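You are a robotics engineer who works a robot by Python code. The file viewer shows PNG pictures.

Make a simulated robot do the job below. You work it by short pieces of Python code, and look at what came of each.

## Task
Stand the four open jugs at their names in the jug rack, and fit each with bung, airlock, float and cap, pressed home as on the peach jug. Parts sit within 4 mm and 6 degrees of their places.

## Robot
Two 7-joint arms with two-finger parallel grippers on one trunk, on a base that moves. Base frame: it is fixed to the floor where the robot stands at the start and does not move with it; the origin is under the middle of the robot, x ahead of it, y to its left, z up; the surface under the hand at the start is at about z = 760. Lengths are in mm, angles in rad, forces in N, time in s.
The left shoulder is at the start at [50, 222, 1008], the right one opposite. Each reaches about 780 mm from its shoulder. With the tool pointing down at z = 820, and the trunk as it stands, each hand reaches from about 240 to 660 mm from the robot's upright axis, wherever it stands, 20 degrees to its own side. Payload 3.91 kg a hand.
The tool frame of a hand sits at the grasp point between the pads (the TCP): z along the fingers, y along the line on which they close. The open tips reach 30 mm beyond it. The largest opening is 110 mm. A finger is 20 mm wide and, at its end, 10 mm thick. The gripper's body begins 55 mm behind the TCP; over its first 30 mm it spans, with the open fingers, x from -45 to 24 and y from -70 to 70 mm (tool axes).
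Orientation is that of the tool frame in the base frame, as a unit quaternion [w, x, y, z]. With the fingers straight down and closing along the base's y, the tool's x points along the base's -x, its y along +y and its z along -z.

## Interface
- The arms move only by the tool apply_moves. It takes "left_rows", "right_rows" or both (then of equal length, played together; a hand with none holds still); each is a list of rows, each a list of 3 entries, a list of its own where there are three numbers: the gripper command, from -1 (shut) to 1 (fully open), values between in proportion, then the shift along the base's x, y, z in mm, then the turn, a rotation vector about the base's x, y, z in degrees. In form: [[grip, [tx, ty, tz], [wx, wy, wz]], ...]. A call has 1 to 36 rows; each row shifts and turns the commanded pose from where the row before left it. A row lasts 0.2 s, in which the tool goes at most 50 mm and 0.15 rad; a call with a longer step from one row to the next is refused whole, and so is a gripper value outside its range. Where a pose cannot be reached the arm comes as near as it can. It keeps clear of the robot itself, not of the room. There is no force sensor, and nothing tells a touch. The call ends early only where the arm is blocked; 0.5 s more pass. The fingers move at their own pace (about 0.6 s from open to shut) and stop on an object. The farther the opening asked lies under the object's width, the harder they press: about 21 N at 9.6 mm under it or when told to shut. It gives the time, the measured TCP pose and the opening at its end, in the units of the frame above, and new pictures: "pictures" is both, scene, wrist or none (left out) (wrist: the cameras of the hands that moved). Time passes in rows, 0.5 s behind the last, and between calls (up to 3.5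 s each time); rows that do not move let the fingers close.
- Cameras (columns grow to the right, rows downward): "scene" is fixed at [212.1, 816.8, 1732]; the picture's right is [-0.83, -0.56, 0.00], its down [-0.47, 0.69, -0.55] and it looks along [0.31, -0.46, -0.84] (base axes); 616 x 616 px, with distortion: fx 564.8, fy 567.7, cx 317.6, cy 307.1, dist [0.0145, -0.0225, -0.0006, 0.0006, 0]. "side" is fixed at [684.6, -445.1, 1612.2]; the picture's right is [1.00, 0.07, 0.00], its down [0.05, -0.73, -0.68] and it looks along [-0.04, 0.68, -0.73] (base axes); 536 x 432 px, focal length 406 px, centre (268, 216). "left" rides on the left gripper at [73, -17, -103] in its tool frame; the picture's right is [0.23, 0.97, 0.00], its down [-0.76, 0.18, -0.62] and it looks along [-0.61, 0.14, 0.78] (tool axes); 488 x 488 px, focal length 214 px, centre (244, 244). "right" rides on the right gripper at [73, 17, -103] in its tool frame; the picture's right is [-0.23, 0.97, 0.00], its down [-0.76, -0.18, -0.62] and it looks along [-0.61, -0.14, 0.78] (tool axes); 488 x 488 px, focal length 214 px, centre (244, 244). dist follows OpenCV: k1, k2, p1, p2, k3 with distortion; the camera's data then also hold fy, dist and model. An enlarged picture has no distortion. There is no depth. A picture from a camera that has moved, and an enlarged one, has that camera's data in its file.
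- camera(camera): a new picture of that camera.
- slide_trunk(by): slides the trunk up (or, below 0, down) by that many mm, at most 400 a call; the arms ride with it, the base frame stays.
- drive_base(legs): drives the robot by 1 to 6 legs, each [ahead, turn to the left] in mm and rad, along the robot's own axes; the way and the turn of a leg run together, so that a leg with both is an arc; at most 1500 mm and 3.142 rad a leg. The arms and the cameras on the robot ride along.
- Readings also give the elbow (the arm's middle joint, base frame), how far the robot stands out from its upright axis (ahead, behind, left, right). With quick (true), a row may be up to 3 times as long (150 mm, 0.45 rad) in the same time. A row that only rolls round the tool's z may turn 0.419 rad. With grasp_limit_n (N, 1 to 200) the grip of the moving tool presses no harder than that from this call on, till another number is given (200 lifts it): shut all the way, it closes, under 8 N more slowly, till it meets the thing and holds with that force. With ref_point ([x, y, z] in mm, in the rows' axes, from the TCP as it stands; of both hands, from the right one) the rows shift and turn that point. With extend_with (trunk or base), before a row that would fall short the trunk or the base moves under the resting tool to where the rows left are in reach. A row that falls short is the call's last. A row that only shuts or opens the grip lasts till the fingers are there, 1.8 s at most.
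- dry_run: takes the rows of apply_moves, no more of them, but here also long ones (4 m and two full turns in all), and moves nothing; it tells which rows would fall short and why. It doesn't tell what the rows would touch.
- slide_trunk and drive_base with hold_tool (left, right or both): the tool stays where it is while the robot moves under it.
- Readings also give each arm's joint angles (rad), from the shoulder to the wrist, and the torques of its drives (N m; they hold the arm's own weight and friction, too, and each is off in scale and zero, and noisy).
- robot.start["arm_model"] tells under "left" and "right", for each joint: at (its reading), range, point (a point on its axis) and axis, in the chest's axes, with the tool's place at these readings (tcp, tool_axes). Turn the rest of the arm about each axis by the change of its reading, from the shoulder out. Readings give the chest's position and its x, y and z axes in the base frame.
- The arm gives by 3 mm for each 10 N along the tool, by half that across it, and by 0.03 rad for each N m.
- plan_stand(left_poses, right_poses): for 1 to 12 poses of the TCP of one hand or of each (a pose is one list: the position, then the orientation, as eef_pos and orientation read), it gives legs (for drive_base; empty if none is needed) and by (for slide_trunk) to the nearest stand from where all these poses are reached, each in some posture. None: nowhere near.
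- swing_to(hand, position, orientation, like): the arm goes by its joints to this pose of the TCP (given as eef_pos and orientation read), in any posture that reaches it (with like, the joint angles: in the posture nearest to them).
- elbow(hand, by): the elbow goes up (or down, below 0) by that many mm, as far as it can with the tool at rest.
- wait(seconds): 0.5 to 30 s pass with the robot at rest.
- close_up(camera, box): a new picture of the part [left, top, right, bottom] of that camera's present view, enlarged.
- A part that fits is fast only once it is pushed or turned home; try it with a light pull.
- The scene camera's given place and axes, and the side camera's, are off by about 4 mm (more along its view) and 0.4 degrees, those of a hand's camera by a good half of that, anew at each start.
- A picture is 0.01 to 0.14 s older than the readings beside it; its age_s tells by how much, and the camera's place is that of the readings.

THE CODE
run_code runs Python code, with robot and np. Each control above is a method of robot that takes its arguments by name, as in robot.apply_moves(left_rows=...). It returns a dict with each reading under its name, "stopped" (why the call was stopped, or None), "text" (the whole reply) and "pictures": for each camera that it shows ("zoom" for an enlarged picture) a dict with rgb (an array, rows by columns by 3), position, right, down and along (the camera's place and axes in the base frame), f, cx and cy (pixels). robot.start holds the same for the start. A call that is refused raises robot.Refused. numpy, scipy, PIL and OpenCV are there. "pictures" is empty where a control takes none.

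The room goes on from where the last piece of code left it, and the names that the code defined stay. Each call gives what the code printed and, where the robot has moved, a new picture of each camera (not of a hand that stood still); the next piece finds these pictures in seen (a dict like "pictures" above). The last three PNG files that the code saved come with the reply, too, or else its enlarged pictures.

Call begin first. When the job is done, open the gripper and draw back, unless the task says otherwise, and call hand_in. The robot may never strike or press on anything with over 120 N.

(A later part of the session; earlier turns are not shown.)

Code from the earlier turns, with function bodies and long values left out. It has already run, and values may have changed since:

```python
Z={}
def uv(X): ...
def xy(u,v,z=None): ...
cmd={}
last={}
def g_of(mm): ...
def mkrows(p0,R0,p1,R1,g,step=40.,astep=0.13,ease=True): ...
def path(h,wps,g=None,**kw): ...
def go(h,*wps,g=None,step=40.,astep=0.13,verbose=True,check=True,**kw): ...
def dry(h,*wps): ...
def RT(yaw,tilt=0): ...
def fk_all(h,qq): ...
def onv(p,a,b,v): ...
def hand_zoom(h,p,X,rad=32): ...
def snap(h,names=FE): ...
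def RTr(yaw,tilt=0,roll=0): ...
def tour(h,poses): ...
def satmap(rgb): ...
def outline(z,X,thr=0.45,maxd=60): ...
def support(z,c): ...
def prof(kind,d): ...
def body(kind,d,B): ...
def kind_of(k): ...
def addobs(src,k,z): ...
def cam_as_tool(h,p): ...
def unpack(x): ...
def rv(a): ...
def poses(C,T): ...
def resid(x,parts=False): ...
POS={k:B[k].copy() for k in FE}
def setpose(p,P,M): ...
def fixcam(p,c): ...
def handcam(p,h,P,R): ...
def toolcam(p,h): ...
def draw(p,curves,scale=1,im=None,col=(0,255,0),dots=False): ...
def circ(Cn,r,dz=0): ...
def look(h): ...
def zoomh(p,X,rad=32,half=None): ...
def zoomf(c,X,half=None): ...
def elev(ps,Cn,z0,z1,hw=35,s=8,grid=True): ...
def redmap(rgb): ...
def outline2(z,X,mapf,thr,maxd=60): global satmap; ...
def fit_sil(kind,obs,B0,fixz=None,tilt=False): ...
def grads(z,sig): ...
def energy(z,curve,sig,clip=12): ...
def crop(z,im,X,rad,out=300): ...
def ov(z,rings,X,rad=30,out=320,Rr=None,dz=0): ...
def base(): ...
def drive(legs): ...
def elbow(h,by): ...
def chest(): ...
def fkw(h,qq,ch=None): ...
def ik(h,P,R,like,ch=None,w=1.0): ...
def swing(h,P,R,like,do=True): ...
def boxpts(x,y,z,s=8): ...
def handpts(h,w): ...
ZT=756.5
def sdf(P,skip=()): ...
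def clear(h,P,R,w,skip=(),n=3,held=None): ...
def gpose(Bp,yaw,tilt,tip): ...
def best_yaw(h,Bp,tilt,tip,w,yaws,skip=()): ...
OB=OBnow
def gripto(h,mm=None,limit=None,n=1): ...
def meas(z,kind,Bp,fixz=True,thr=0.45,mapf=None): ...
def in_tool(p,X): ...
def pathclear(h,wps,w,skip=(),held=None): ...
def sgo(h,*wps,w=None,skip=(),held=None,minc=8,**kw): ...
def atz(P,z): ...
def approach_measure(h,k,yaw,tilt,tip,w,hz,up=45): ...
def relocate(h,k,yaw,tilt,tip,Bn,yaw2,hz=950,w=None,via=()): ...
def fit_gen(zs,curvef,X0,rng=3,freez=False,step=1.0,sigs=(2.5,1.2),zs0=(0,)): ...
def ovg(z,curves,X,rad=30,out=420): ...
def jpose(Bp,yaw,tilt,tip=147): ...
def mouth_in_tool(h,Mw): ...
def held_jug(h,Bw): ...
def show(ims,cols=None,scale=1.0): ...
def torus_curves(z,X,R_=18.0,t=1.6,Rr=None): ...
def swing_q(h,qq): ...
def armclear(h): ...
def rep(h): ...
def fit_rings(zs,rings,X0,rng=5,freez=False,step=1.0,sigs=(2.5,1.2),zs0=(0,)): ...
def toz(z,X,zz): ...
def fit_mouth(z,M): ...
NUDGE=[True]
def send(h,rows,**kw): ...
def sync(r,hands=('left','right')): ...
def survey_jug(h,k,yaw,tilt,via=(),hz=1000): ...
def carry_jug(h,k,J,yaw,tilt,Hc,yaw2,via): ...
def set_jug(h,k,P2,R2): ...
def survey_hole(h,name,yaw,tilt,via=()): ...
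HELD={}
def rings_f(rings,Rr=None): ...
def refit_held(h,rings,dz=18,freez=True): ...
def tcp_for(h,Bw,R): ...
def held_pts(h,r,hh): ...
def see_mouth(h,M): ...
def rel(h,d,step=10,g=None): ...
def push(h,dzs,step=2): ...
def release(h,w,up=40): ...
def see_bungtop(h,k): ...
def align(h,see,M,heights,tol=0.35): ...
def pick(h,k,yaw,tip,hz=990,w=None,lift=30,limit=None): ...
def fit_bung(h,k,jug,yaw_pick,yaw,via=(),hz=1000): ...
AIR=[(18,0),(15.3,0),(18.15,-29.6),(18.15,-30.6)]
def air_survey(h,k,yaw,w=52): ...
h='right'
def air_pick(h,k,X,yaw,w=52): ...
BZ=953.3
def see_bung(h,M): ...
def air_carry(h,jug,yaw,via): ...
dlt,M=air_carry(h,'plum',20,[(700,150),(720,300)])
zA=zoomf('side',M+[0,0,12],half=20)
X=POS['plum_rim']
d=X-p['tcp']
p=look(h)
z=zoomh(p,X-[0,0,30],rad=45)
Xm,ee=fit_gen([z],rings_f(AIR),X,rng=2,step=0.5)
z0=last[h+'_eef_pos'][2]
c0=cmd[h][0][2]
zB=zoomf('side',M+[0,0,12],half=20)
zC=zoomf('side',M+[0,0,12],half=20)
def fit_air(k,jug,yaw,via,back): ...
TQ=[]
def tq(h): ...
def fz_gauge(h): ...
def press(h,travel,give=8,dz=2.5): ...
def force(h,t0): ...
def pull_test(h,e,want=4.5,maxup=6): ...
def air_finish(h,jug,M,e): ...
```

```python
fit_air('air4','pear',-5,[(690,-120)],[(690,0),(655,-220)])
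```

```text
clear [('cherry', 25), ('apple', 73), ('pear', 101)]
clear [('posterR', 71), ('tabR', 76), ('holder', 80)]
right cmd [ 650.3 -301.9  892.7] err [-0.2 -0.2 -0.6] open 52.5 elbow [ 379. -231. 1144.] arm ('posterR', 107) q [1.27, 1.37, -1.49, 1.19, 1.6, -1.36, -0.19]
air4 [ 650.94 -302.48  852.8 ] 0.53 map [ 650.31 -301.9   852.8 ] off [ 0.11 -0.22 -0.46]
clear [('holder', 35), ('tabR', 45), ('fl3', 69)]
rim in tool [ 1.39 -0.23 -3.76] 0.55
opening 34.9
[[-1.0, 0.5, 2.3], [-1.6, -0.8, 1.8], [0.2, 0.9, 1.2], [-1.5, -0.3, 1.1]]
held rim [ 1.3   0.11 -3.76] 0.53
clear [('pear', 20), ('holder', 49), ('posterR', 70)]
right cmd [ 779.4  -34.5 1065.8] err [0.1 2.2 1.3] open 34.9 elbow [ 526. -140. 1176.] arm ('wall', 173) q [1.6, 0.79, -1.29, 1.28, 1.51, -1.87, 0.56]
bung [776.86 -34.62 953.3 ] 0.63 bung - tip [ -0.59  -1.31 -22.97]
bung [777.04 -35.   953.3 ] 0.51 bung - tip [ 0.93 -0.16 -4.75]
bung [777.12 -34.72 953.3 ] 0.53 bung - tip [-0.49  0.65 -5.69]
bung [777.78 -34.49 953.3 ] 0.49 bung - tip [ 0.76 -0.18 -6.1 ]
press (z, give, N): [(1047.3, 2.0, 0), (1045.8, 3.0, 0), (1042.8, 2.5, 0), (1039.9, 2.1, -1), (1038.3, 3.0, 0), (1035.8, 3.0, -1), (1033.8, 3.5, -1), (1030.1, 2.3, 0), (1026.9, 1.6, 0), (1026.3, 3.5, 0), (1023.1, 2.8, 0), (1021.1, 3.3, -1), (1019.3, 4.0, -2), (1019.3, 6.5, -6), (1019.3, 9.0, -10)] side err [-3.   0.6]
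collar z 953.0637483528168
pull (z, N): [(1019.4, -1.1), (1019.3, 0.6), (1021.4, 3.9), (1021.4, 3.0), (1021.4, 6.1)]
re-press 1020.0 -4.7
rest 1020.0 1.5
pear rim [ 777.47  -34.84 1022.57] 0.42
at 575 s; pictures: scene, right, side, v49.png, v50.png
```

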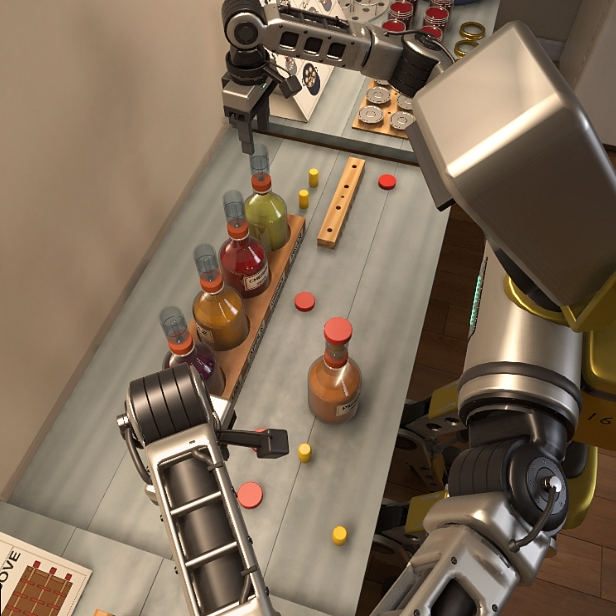

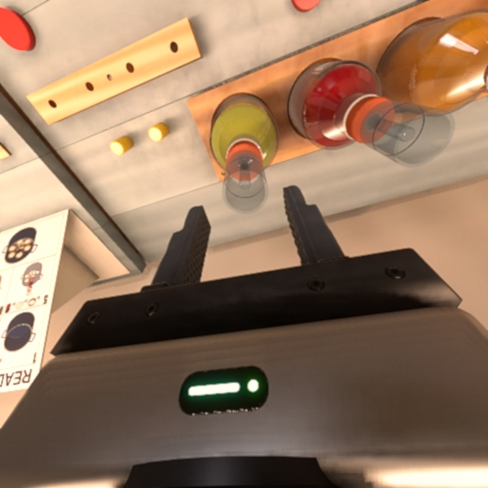

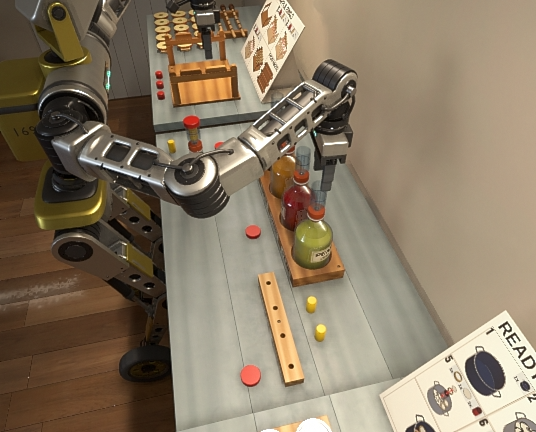

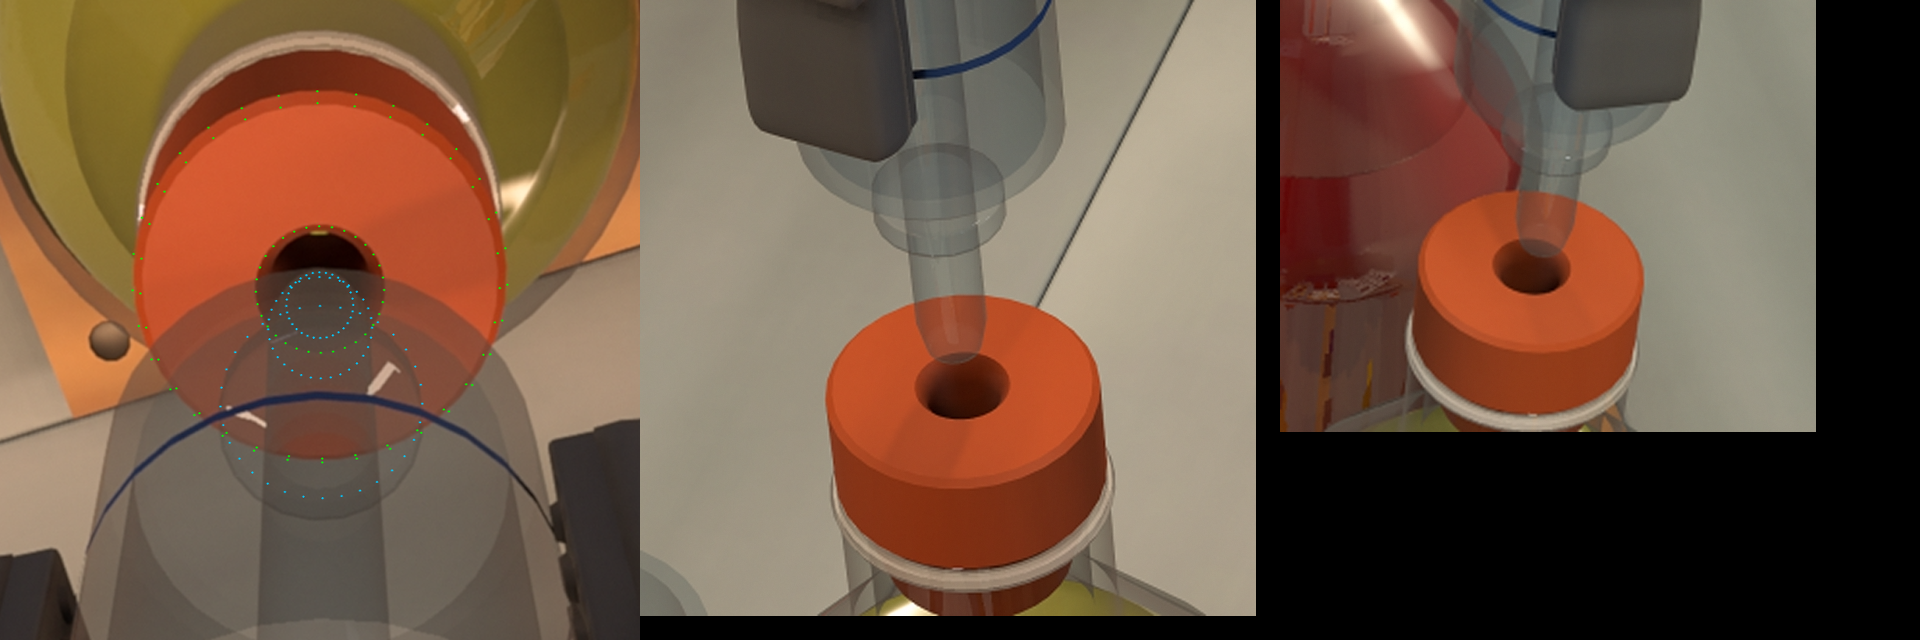

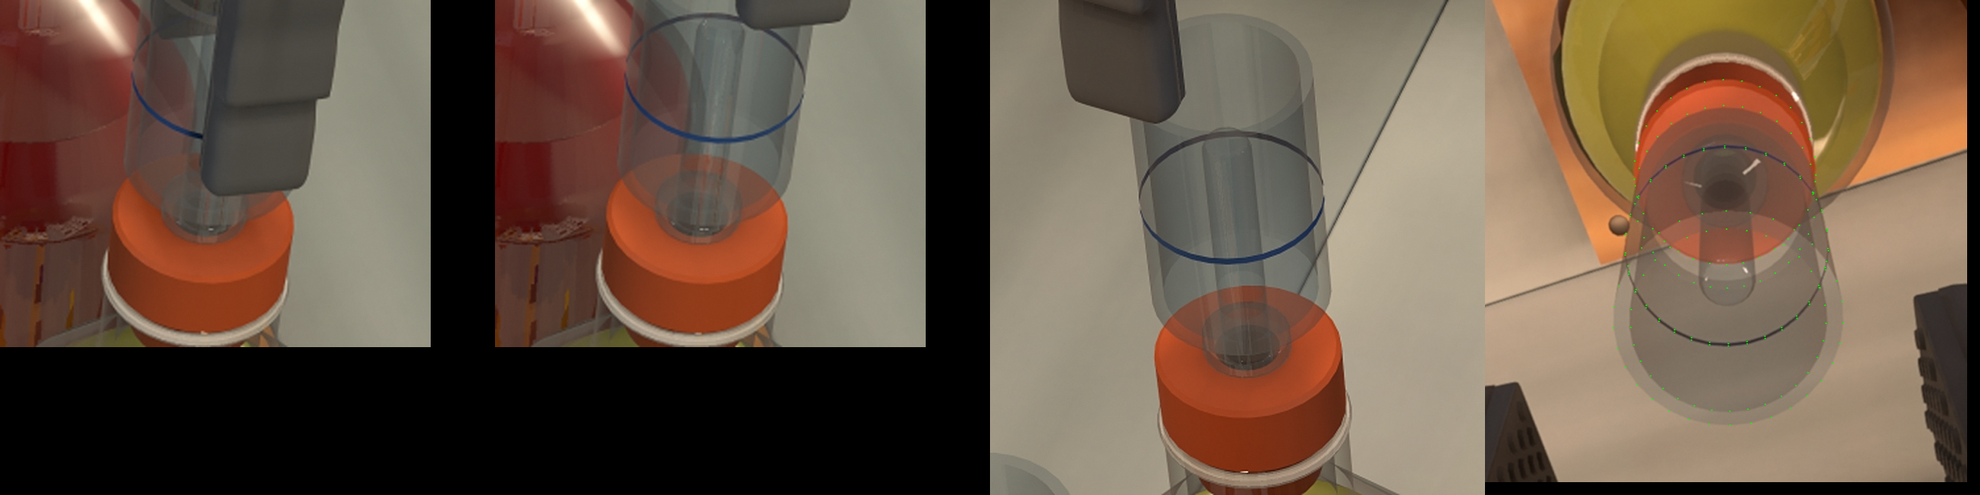

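```python
RZ=1023.0
def fl_curves(z,X):
    return [circ(X,11.45,0),circ(X,11.45,37.5),circ(X,9.3,40.1)]
AIR2=AIR+[(18,-56)]
def see_rim(h,M):
    p=look(h);z=zoomh(p,M-[0,0,20],rad=45);X,e=fit_gen([z],rings_f(AIR2),M,rng=3,step=0.75)
    Bw=p['tcp']+p['R'].apply(HELD[h]['T']);dlt=X-Bw;print('rim',uv(X),round(e,2),'rim - part',uv(dlt))
    im=draw(z,rings_f(AIR2)(z,X),scale=2,dots=True)
    cs=fl_curves(z,Bw) if HELD[h]['kind']=='fl' else rings_f(CAP)(z,Bw)
    im=draw(z,cs,scale=2,im=im,col=(0,200,255),dots=True)
    return dlt,X,crop(z,im,X-[0,0,15],42,640)
FL=[(11.45,0),(9.3,40.1)]
def fl_carry(h,k,jug,yaw_pick,yaw,via,hz=1080,pre=()):
    if pre: sgo(h,(atz(cmd[h][0],1080),cmd[h][1]),*[(xy(u,v,1080),RT(yaw_pick,0)) for u,v in pre],verbose=False)
    z0=pick(h,k,yaw_pick,31,hz=hz,w=42)
    p=look(h);Bw=p['tcp']+p['R'].apply(HELD[h]['T']);z=zoomh(p,Bw+[0,0,20],rad=36)
    c=outline2(z,Bw+[0,0,20],satmap,0.5)
    if c is not None:
        x,e=fit_sil('fl',[(z,support(z,c))],Bw,fixz=Bw[2]);print('held',HELD[h]['T'],in_tool(p,x),round(e,2))
        if e<4 and np.linalg.norm(x-Bw)<2: HELD[h]['T']=in_tool(p,x)
    assert abs(HELD[h]['T'][2]-61)<2.5 and abs(HELD[h]['T'][0])<2.5
    R=RT(yaw,0);M=np.r_[POS[jug+'_rim'][:2],RZ];Pt=tcp_for(h,M+[0,0,18],R)
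    sgo(h,(atz(cmd[h][0],Pt[2]),cmd[h][1]),*[(xy(u,v,Pt[2]),R) for u,v in via],(Pt,R),held=held_pts(h,12,40))
    dlt,X,ims=align(h,see_rim,M,[4],tol=0.8)
    show([ims[-1],zoomf('scene',M,half=26),zoomf('side',M,half=22)])
    return dlt,M
h='right'
dlt,M=fl_carry(h,'fl3','cherry',-15,0,[(700,-50),(700,60)],pre=[(720,-150)])
```

```text
clear [('pear', 25), ('cherry', 71), ('wall', 159)]
clear [('fl4', 42), ('holder', 66), ('pear', 80)]
fl3 free [ 734.06 -243.36  756.57] 0.57 fixed z [ 734.09 -243.38  756.5 ] 0.57 map [ 734.45 -242.71  756.5 ] tcp-cmd [-0.6   0.56  0.51]
right cmd [ 734.1 -242.5  857.7] err [-1.6  1.   1. ] open 42.3 elbow [ 456. -195. 1110.] arm ('posterR', 112) q [1.27, 1.07, -1.47, 0.99, 1.54, -1.36, 0.16]
clear [('fl4', 21), ('holder', 48), ('posterR', 81)]
before grip, in tool [-0.06  1.17 64.11] 1.38 prior [ 0.05  0.46 63.22]
opening 21.7
held [ 0.18  0.   63.67] [-0.22 -0.43 63.67] 1.72
Traceback (most recent call last):
  File "code87", line 29, in <module>
    dlt,M=fl_carry(h,'fl3','cherry',-15,0,[(700,-50),(700,60)],pre=[(720,-150)])
          ~~~~~~~~^^^^^^^^^^^^^^^^^^^^^^^^^^^^^^^^^^^^^^^^^^^^^^^^^^^^^^^^^^^^^^
  File "code87", line 22, in fl_carry
    assert abs(HELD[h]['T'][2]-61)<2.5 and abs(HELD[h]['T'][0])<2.5
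           ^^^^^^^^^^^^^^^^^^^^^^^^^^^^^^^^^^^^^^^^^^^^^^^^^^^^^^^^
AssertionError
at 583 s; pictures: scene, right, side, 1261_zoom.png, 1265_zoom.png, 1270_zoom.png
```

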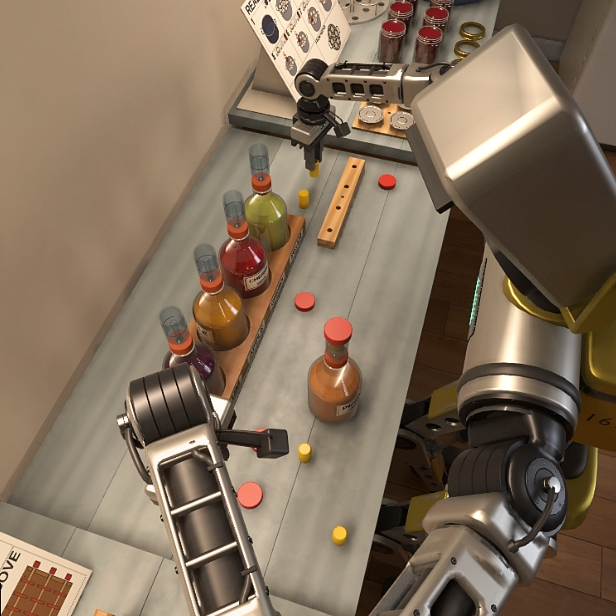

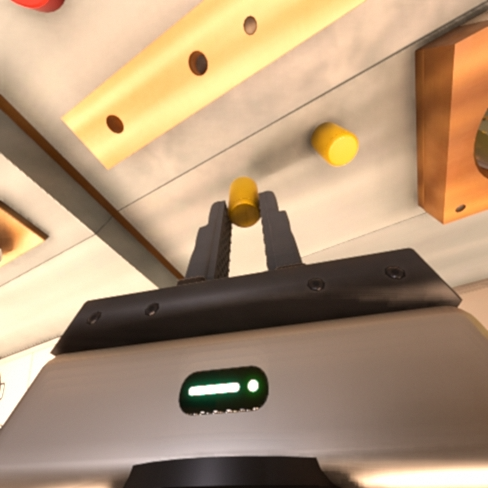

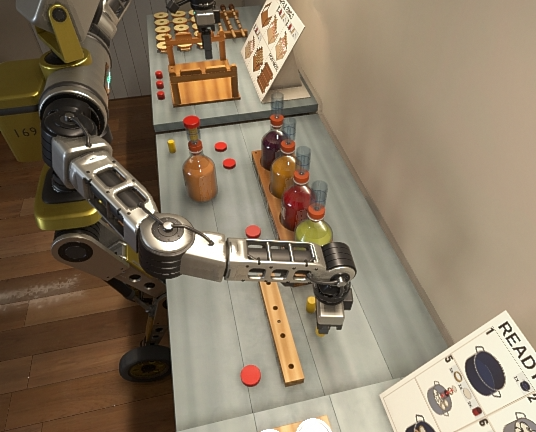

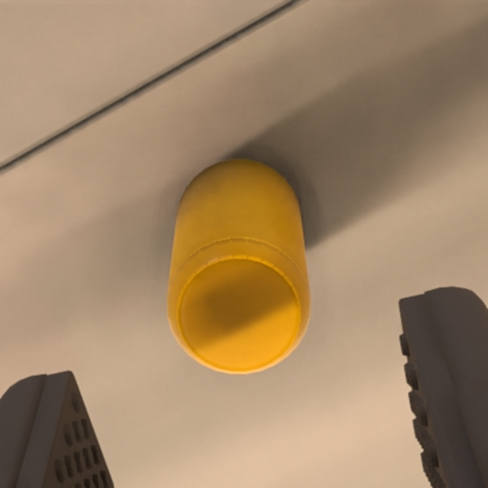

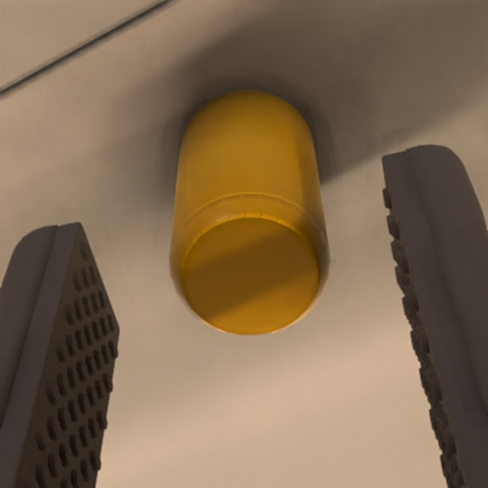

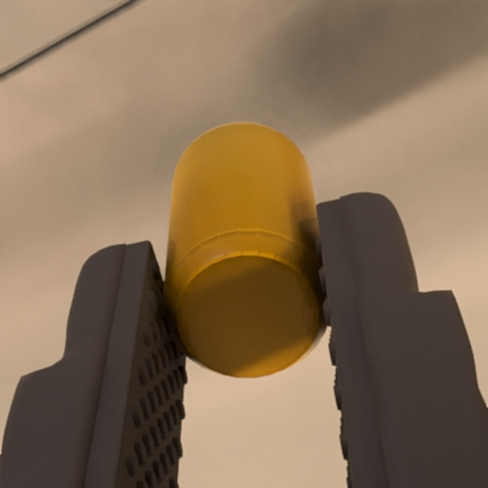

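```python
p=look(h);Bw=p['tcp']+p['R'].apply(HELD[h]['T']);print(uv(Bw))
rel(h,[0,0,ZT+0.3-Bw[2]],6)
NUDGE[0]=False;gripto(h,42);NUDGE[0]=True
OB['fl3']=['fl',np.r_[Bw[:2],ZT]];HELD.pop(h)
def fl_grip(h,k,tip=29):
    p=look(h);rel(h,[0,0,ZT+tip+30-p['tcp'][2]],5)
    p=look(h);z0=zoomh(p,OB[k][1]+[0,0,20],rad=36);x,e=meas(z0,'fl',OB[k][1],True,thr=0.5);T=in_tool(p,x);print('in tool',T,round(e,2))
    assert e<3 and abs(T[0])<3 and abs(T[1])<2.5
    NUDGE[0]=False;o=gripto(h);NUDGE[0]=True;print('opening',o);assert abs(o-23)<3
    rel(h,[0,0,30],10);T[1]=0;HELD[h]=dict(k=k,kind='fl',T=T);del OB[k]
    p=look(h);Bw=p['tcp']+p['R'].apply(T);z=zoomh(p,Bw+[0,0,20],rad=36)
    c=outline2(z,Bw+[0,0,20],satmap,0.5)
    if c is not None:
        x,e=fit_sil('fl',[(z,support(z,c))],Bw,fixz=Bw[2]);print('held',in_tool(p,x),round(e,2))
        if e<4 and np.linalg.norm(x-Bw)<2: HELD[h]['T']=in_tool(p,x)
def fl_move(h,jug,yaw,via):
    R=RT(yaw,0);M=np.r_[POS[jug+'_rim'][:2],RZ];Pt=tcp_for(h,M+[0,0,18],R)
    sgo(h,(atz(cmd[h][0],Pt[2]),cmd[h][1]),*[(xy(u,v,Pt[2]),R) for u,v in via],(Pt,R),held=held_pts(h,12,40))
    dlt,X,ims=align(h,see_rim,M,[4],tol=0.9)
    show([ims[-1],zoomf('scene',M,half=26),zoomf('side',M,half=22)])
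    return dlt,M
fl_grip(h,'fl3',28.5)
dlt,M=fl_move(h,'cherry',0,[(700,-50),(700,60)])
```

```text
[ 733.99 -245.14  785.92]
in tool [-0.5  -0.12 59.2 ] 2.14
opening 21.6
held [-0.51 -0.13 59.2 ] 2.53
clear [('cherry', 16), ('pear', 50), ('fl4', 52)]
right cmd [ 778.3   90.4 1100.3] err [0.8 2.3 0.4] open 21.6 elbow [ 560.  -81. 1215.] arm ('wall', 176) q [1.81, 0.55, -1.5, 1.27, 1.71, -1.82, 0.74]
rim [ 778.84   89.27 1023.  ] 0.31 rim - part [ -0.44  -1.79 -18.48]
rim [ 778.61   89.52 1023.  ] 0.3 rim - part [ 0.37  1.64 -3.97]
rim [ 779.17   89.56 1023.  ] 0.3 rim - part [ 0.32  0.88 -3.87]
rim [ 778.72   89.92 1023.  ] 0.29 rim - part [ 0.05 -0.58 -4.24]
at 594 s; pictures: scene, right, side, v51.png
```

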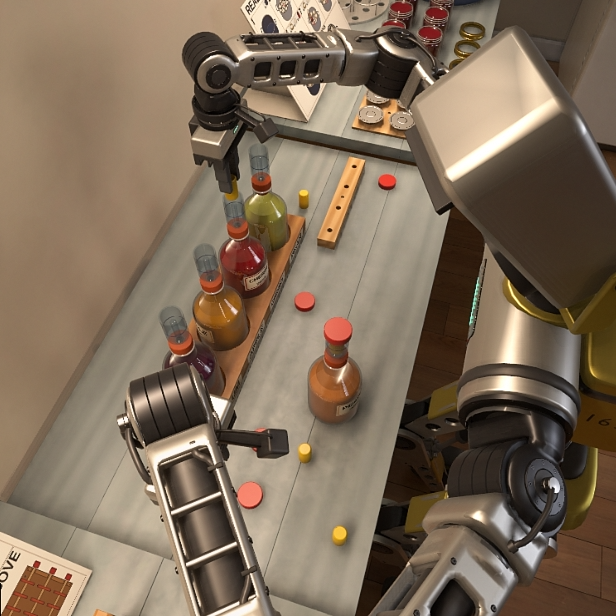

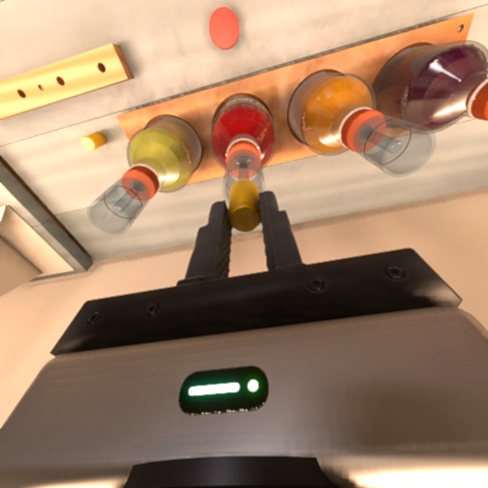

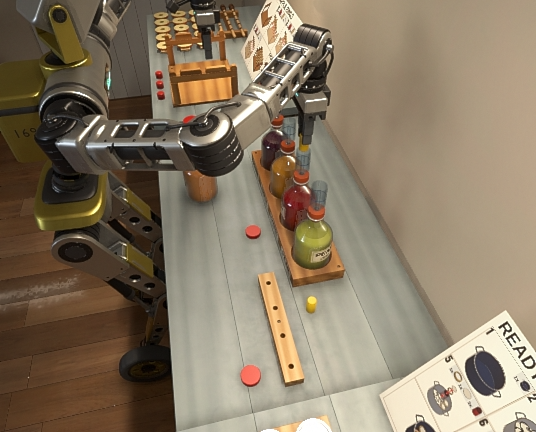

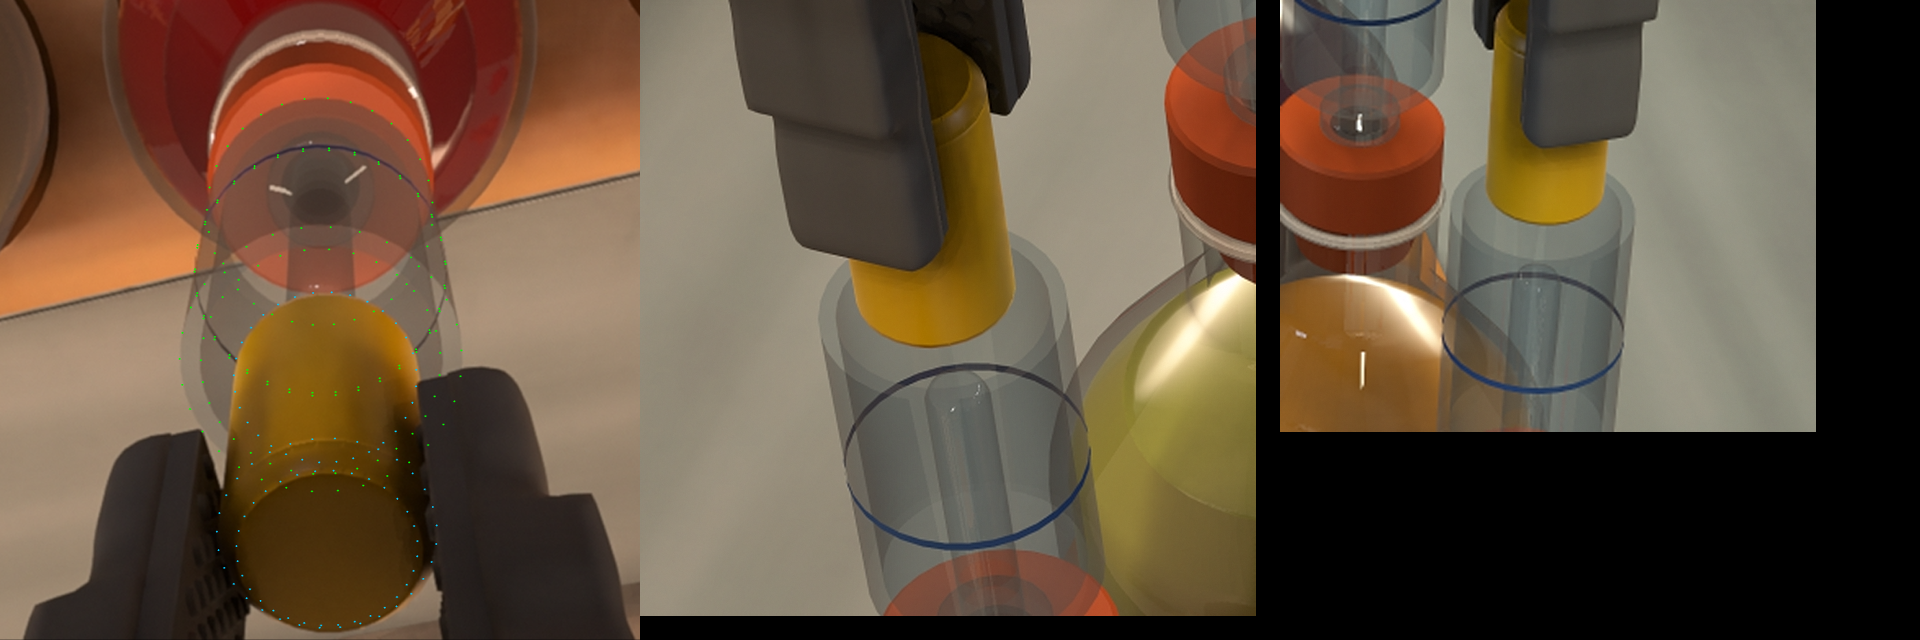

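```python
def fl_set(h,jug,dlt,M):
    travel=-dlt[2]+HELD[h]['T'][2]-31.3
    e=press(h,travel,give=6,dz=4);assert e<5
    zb=zoomf('scene',M-[0,0,15],half=26)
    NUDGE[0]=False;gripto(h,34);NUDGE[0]=True;robot.wait(seconds=1.0)
    rel(h,[0,0,25],10);HELD.pop(h)
    p=look(h);z=zoomh(p,M-[0,0,25],rad=45);Bw=M-[0,0,53]
    X,ee=fit_gen([z],fl_curves,Bw,rng=3.5,step=0.7,freez=True);print(jug,'float base',uv(X),round(ee,2),'rim',uv(M))
    show([zb,ovg(z,fl_curves(z,X),M-[0,0,25],rad=42,out=600),elev([zoomf('side',M-[0,0,25],half=24)],M,955,1045,s=6),elev([fixcam(Z['side0_peach'],'side')],xy(536.5,286.2,0),946.7,1036.7,s=6)])
fl_set(h,'cherry',dlt,M)
```

```text
press (z, give, N): [(1082.4, 0.6, 0), (1078.9, 1.1, -1), (1075.2, 1.4, 0), (1073.0, 3.2, 1), (1067.4, 1.6, 0), (1065.0, 3.2, 0), (1059.9, 2.1, 0), (1056.9, 3.1, 0), (1056.8, 3.1, 1)] side err [-0.7  0.8]
cherry float base [776.24  91.62 974.42] 0.4 rim [ 778.7    89.77 1023.  ]
at 603 s; pictures: scene, right, side, v52.png
```

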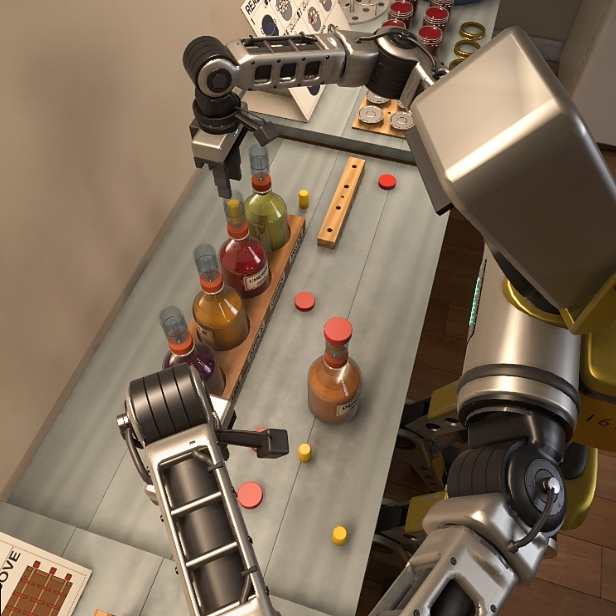

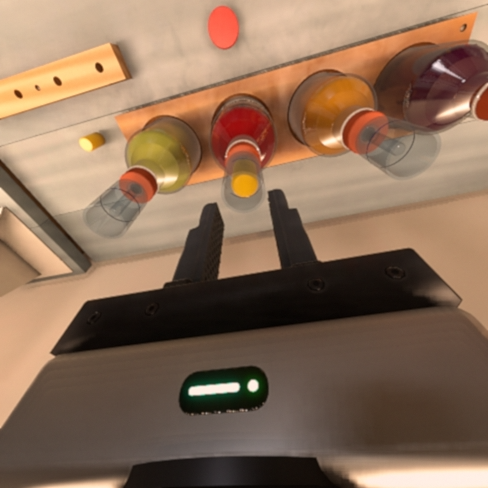

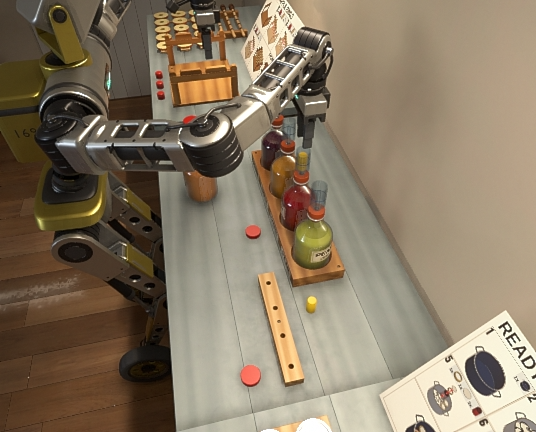

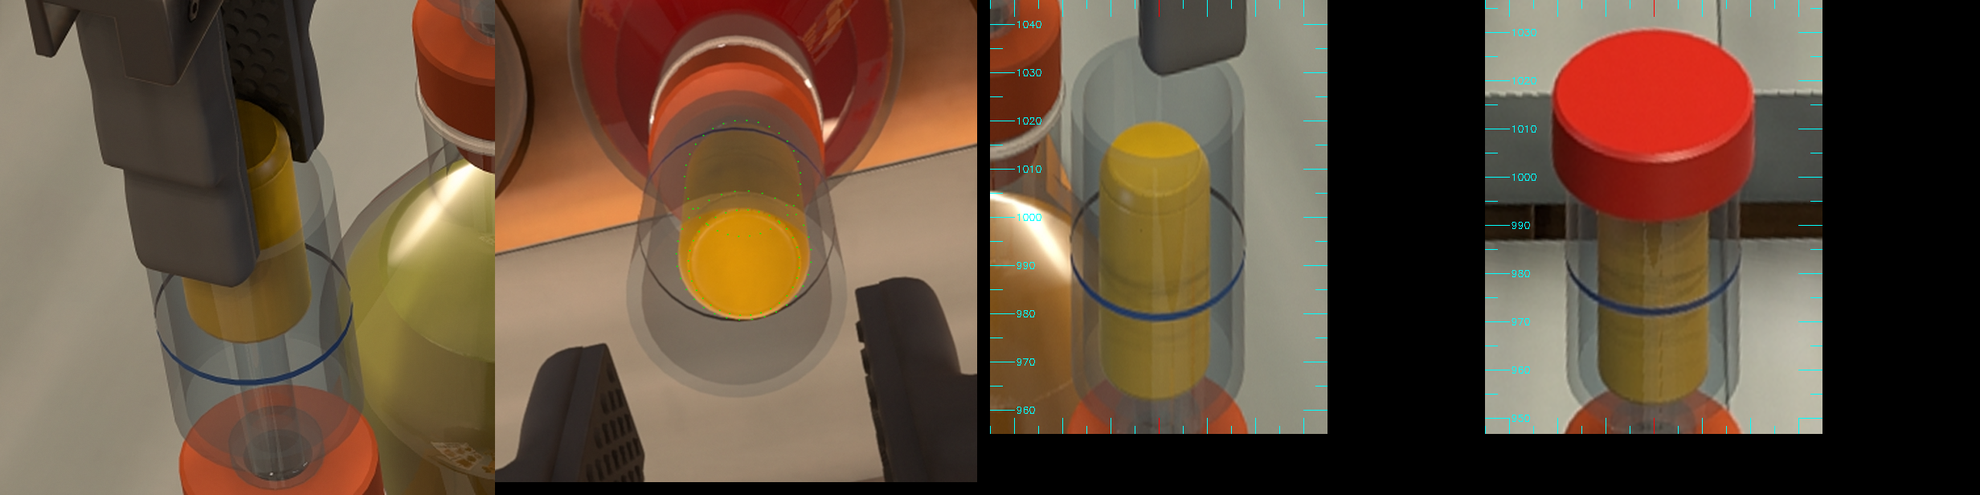

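```python
def fl_pick(h,k,yaw,pre=(),hz=1080):
    if pre: sgo(h,(atz(cmd[h][0],max(1080,cmd[h][0][2])),cmd[h][1]),*[(xy(u,v,1080),RT(yaw,0)) for u,v in pre],verbose=False)
    off,dz,z=approach_measure(h,k,yaw,0,29,42,hz,up=35);rep(h)
    P,R=gpose(OB[k][1],yaw,0,32);sgo(h,(P-off*0.7,R),step=12,w=42,skip=[k],verbose=False,minc=5)
    fl_grip(h,k,28.5)
fl_pick(h,'fl4',10,pre=[(700,0),(700,-150)])
dlt,M=fl_move(h,'pear',-5,[])
assert np.hypot(*dlt[:2])<1.6
fl_set(h,'pear',dlt,M)
```

```text
clear [('cherry', 25), ('pear', 45), ('apple', 81)]
clear [('pear', 20), ('rack', 45), ('holder', 64)]
fl4 free [ 735.84 -170.32  756.45] 0.49 fixed z [ 735.81 -170.32  756.5 ] 0.49 map [ 735.5  -169.78  756.5 ] tcp-cmd [-0.83  0.41  0.17]
right cmd [ 735.3 -169.9  850.3] err [-1.  -0.4 -1.1] open 41.8 elbow [ 458. -194. 1117.] arm ('pear', 61) q [1.35, 1.07, -1.62, 1.24, 1.55, -1.3, -0.01]
clear [('pear', 9), ('rack', 29), ('holder', 53)]
in tool [ 0.22  0.75 58.22] 2.03
opening 22.0
held [ 0.22 -0.01 58.22] 2.55
clear [('pear', 16), ('rack', 57), ('holder', 59)]
right cmd [ 777.7  -35.  1099.3] err [ 0.1 -0.8  0.4] open 22.0 elbow [ 521. -137. 1206.] arm ('wall', 176) q [1.79, 0.78, -1.47, 1.23, 1.63, -1.87, 0.55]
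rim [ 777.73  -35.2  1023.  ] 0.32 rim - part [  0.09   0.99 -18.58]
rim [ 777.05  -34.87 1023.  ] 0.35 rim - part [-0.18 -1.26 -4.42]
rim [ 777.64  -34.96 1023.  ] 0.32 rim - part [ 0.41  0.19 -4.58]
press (z, give, N): [(1083.0, 2.3, 0), (1078.4, 1.7, -1), (1073.3, 0.6, 0), (1069.6, 0.9, 0), (1064.3, -0.4, 0), (1061.9, 1.2, 0), (1058.1, 1.4, 0), (1056.1, 2.9, -3)] side err [-1.1  1.5]
pear float base [777.28 -34.59 972.38] 0.43 rim [ 777.47  -34.84 1023.  ]
at 626 s; pictures: scene, right, side, v53.png, v54.png
```

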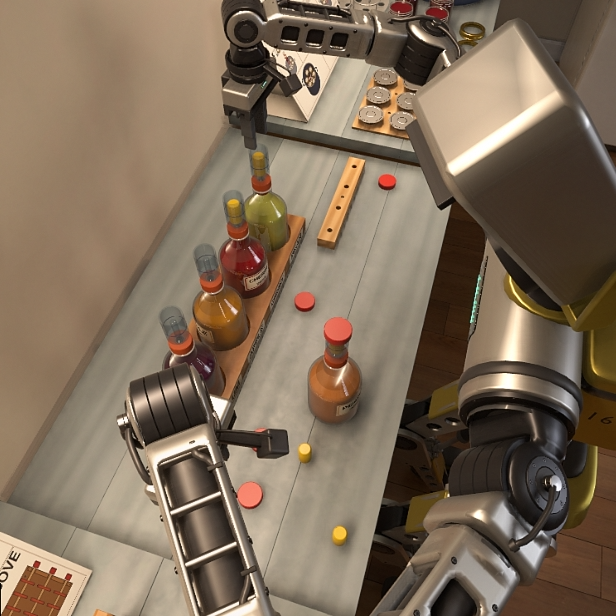

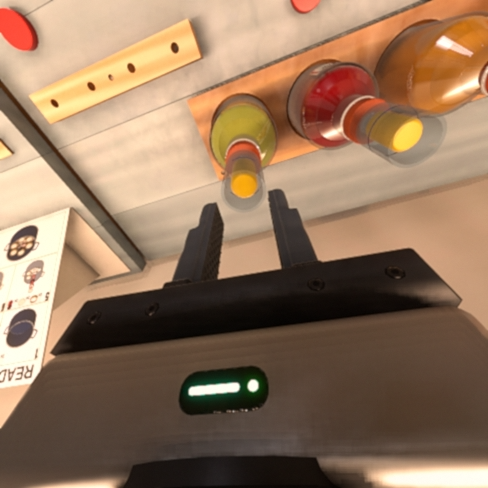

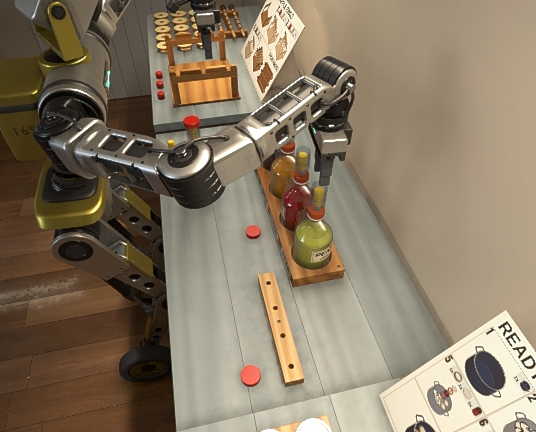

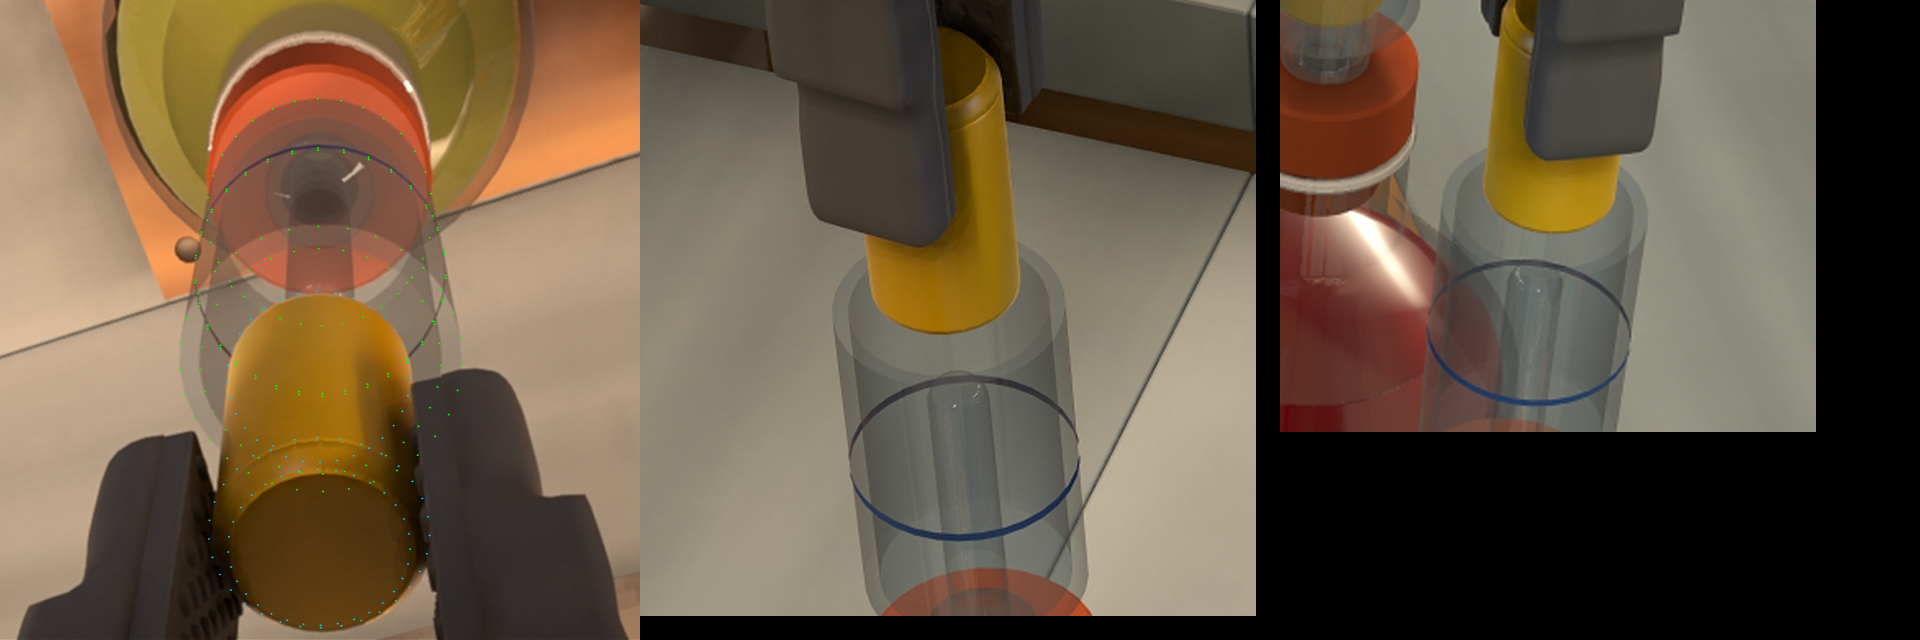

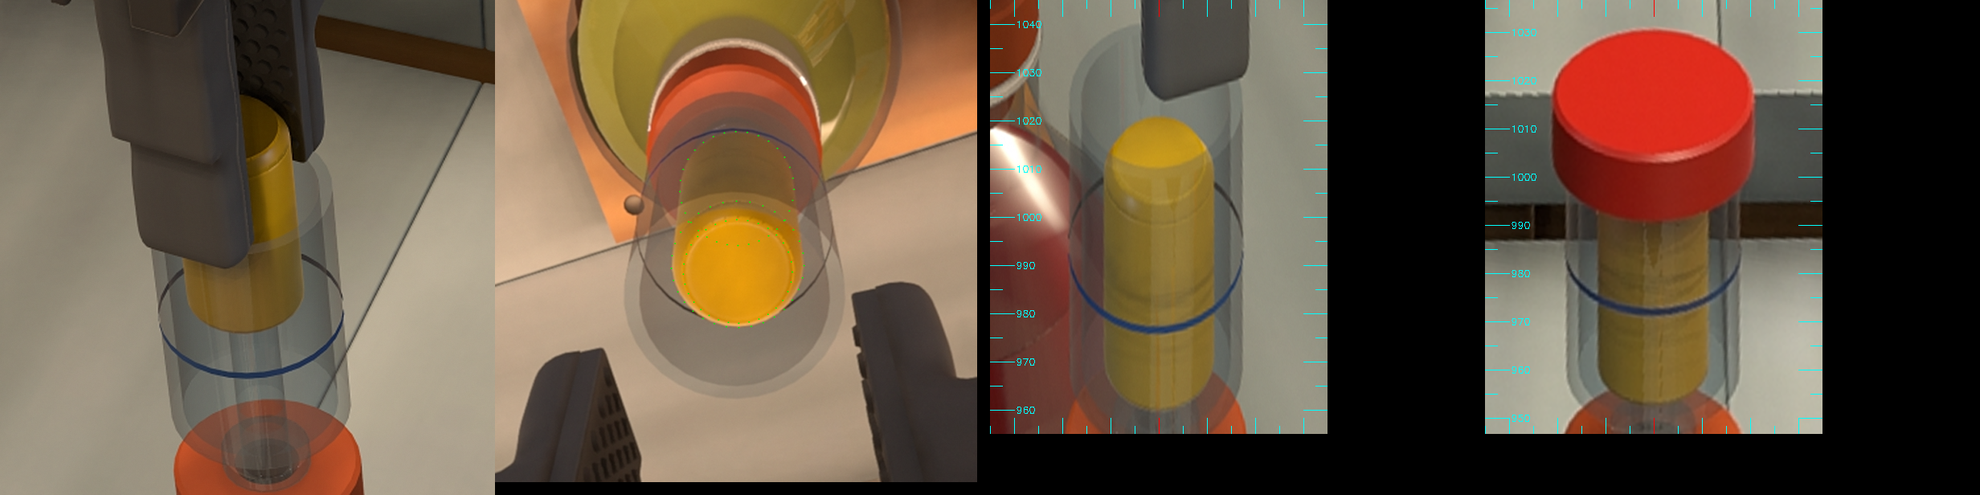

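```python
sgo('right',(atz(cmd['right'][0],1090),cmd['right'][1]),(xy(620,-220,1080),RT(0,0)))
for k,tip,w in [('fl2',28,42),('fl1',28,42),('cap1',2,58),('cap2',2,58)]:
    print(k,[(yw,clear('left',*gpose(OB[k][1],yw,0,tip),w,skip=[k,'table'],n=1)[0]) for yw in [-90,-60,-45,-30,0,30,60,90]])
for k in ['cap3','cap4']:
    print(k,[(yw,clear('right',*gpose(OB[k][1],yw,0,2),58,skip=[k,'table'],n=1)[0]) for yw in [-60,-30,0,30,60]])
P,R=gpose(OB['fl1'][1],0,0,28);print(dry('left',(xy(560,520,900),R),(atz(P,860),R),(P,R)))
```

```text
clear [('pear', 33), ('cherry', 85), ('wall', 161)]
right cmd [ 620.  -219.8 1080.2] err [0. 1. 1.] open 33.8 elbow [ 351. -237. 1171.] arm ('posterR', 241) q [1.76, 1.47, -1.4, 1.61, 1.6, -1.92, 0.14]
fl2 [(-90, ('peach', 16)), (-60, ('peach', -1)), (-45, ('peach', -8)), (-30, ('peach', -4)), (0, ('peach', -2)), (30, ('peach', 6)), (60, ('peach', -18)), (90, ('peach', -6))]
fl1 [(-90, ('fl2', 94)), (-60, ('tabL', 81)), (-45, ('tabL', 75)), (-30, ('tabL', 71)), (0, ('tabL', 73)), (30, ('tabL', 71)), (60, ('tabL', 79)), (90, ('peach', 82))]
cap1 [(-90, ('fl2', 58)), (-60, ('fl2', 51)), (-45, ('cap2', 47)), (-30, ('cap2', 36)), (0, ('cap2', 29)), (30, ('cap2', 29)), (60, ('cap2', 45)), (90, ('cap2', 65))]
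cap2 [(-90, ('peach', 4)), (-60, ('plum', 6)), (-45, ('plum', 21)), (-30, ('peach', 25)), (0, ('peach', 19)), (30, ('peach', -5)), (60, ('peach', 0)), (90, ('fl2', 23))]
cap3 [(-60, ('cherry', -8)), (-30, ('cherry', -5)), (0, ('cherry', 9)), (30, ('cherry', -8)), (60, ('cherry', -7))]
cap4 [(-60, ('holder', 21)), (-30, ('holder', 34)), (0, ('tabR', 37)), (30, ('holder', 34)), (60, ('holder', 21))]
left hand would fall short: row 2, 3 (row 2: joint 4 at its end (1 is at the shoulder); short by 45.0 mm and 0.0 rad; another posture of the arm reaches the last pose; with extend_with the robot looks for a place from which the rows are in reach)
at 628 s; pictures: scene, right, side
```

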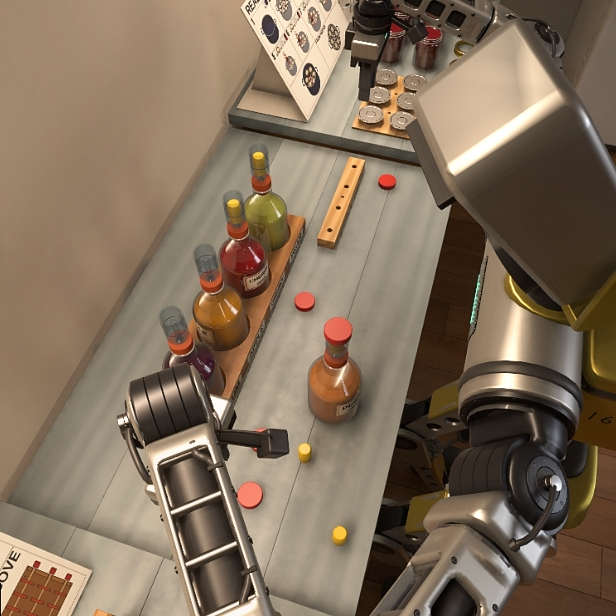

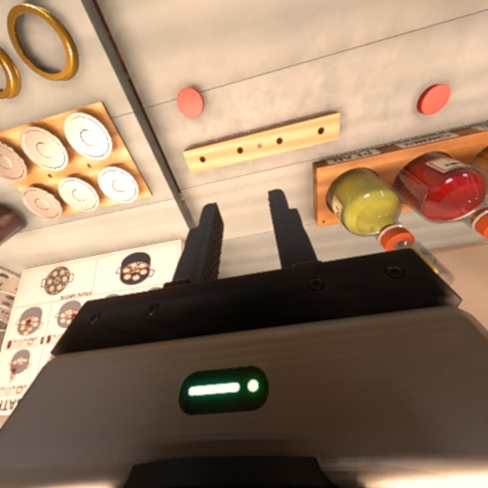

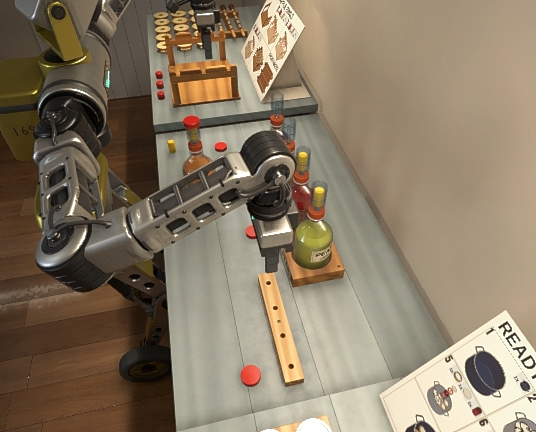

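```python
h='left'
sgo(h,(xy(600,480,1090),RT(-85,0)))
fl_pick(h,'fl2',-88,hz=1080)
p0=cmd[h][0].copy()
sgo(h,(p0+xy(25,30,20),cmd[h][1]),verbose=False)
dlt,M=fl_move(h,'apple',-25,[(680,380),(720,270)])
assert np.hypot(*dlt[:2])<1.6
fl_set(h,'apple',dlt,M)
```

```text
clear [('posterL', 125), ('peach', 166), ('plum', 173)]
left cmd [ 600.2  480.  1090.2] err [1.1 0.1 0.8] open 58.1 elbow [ 474.  738. 1233.] arm ('posterL', 232) q [2.01, 0.97, -1.62, 2.12, 1.96, -1.71, -0.3]
clear [('peach', 25), ('cap2', 59), ('cap1', 85)]
fl2 free [555.5  399.17 756.53] 0.8 fixed z [555.51 399.15 756.5 ] 0.8 map [555.51 402.34 756.5 ] tcp-cmd [0.7  0.59 1.74]
left cmd [555.7 402.6 851.2] err [1.  1.5 3.3] open 41.9 elbow [ 549.  676. 1143.] arm ('peach', 39) q [1.55, 0.68, -2.01, 2.24, 1.27, -1.23, 0.08]
clear [('peach', 13), ('cap2', 36), ('cap1', 72)]
in tool [ 1.19  0.05 58.67] 1.86
opening 21.5
held [ 0.39  1.43 58.67] 15.12
clear [('peach', 31), ('cap2', 61), ('cap1', 75)]
clear [('apple', 16), ('peach', 50), ('plum', 53)]
left cmd [ 780.   214.2 1099.6] err [ 1.7 -1.  -0.4] open 21.5 elbow [ 574.  413. 1247.] arm ('wall', 172) q [1.9, -0.23, -1.76, 0.61, 1.97, -1.69, 0.4]
rim [ 778.52  215.38 1023.  ] 0.31 rim - part [ -0.83   0.96 -17.57]
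rim [ 777.97  214.47 1023.  ] 0.31 rim - part [ 0.03 -1.33 -4.52]
rim [ 778.9   215.13 1023.  ] 0.29 rim - part [ 0.11 -0.23 -4.93]
press (z, give, N): [(1083.2, 1.2, 0), (1077.5, -0.5, -1), (1073.7, -0.3, 0), (1070.0, -0.0, -1), (1065.3, -0.7, 0), (1062.5, 0.5, -1), (1058.9, 0.9, 0), (1058.0, 4.0, -6), (1058.0, 4.3, -6)] side err [-0.5 -0.5]
apple float base [776.14 214.82 972.82] 0.44 rim [ 778.56  214.86 1023.  ]
at 654 s; pictures: scene, left, side, v55.png, v56.png
```

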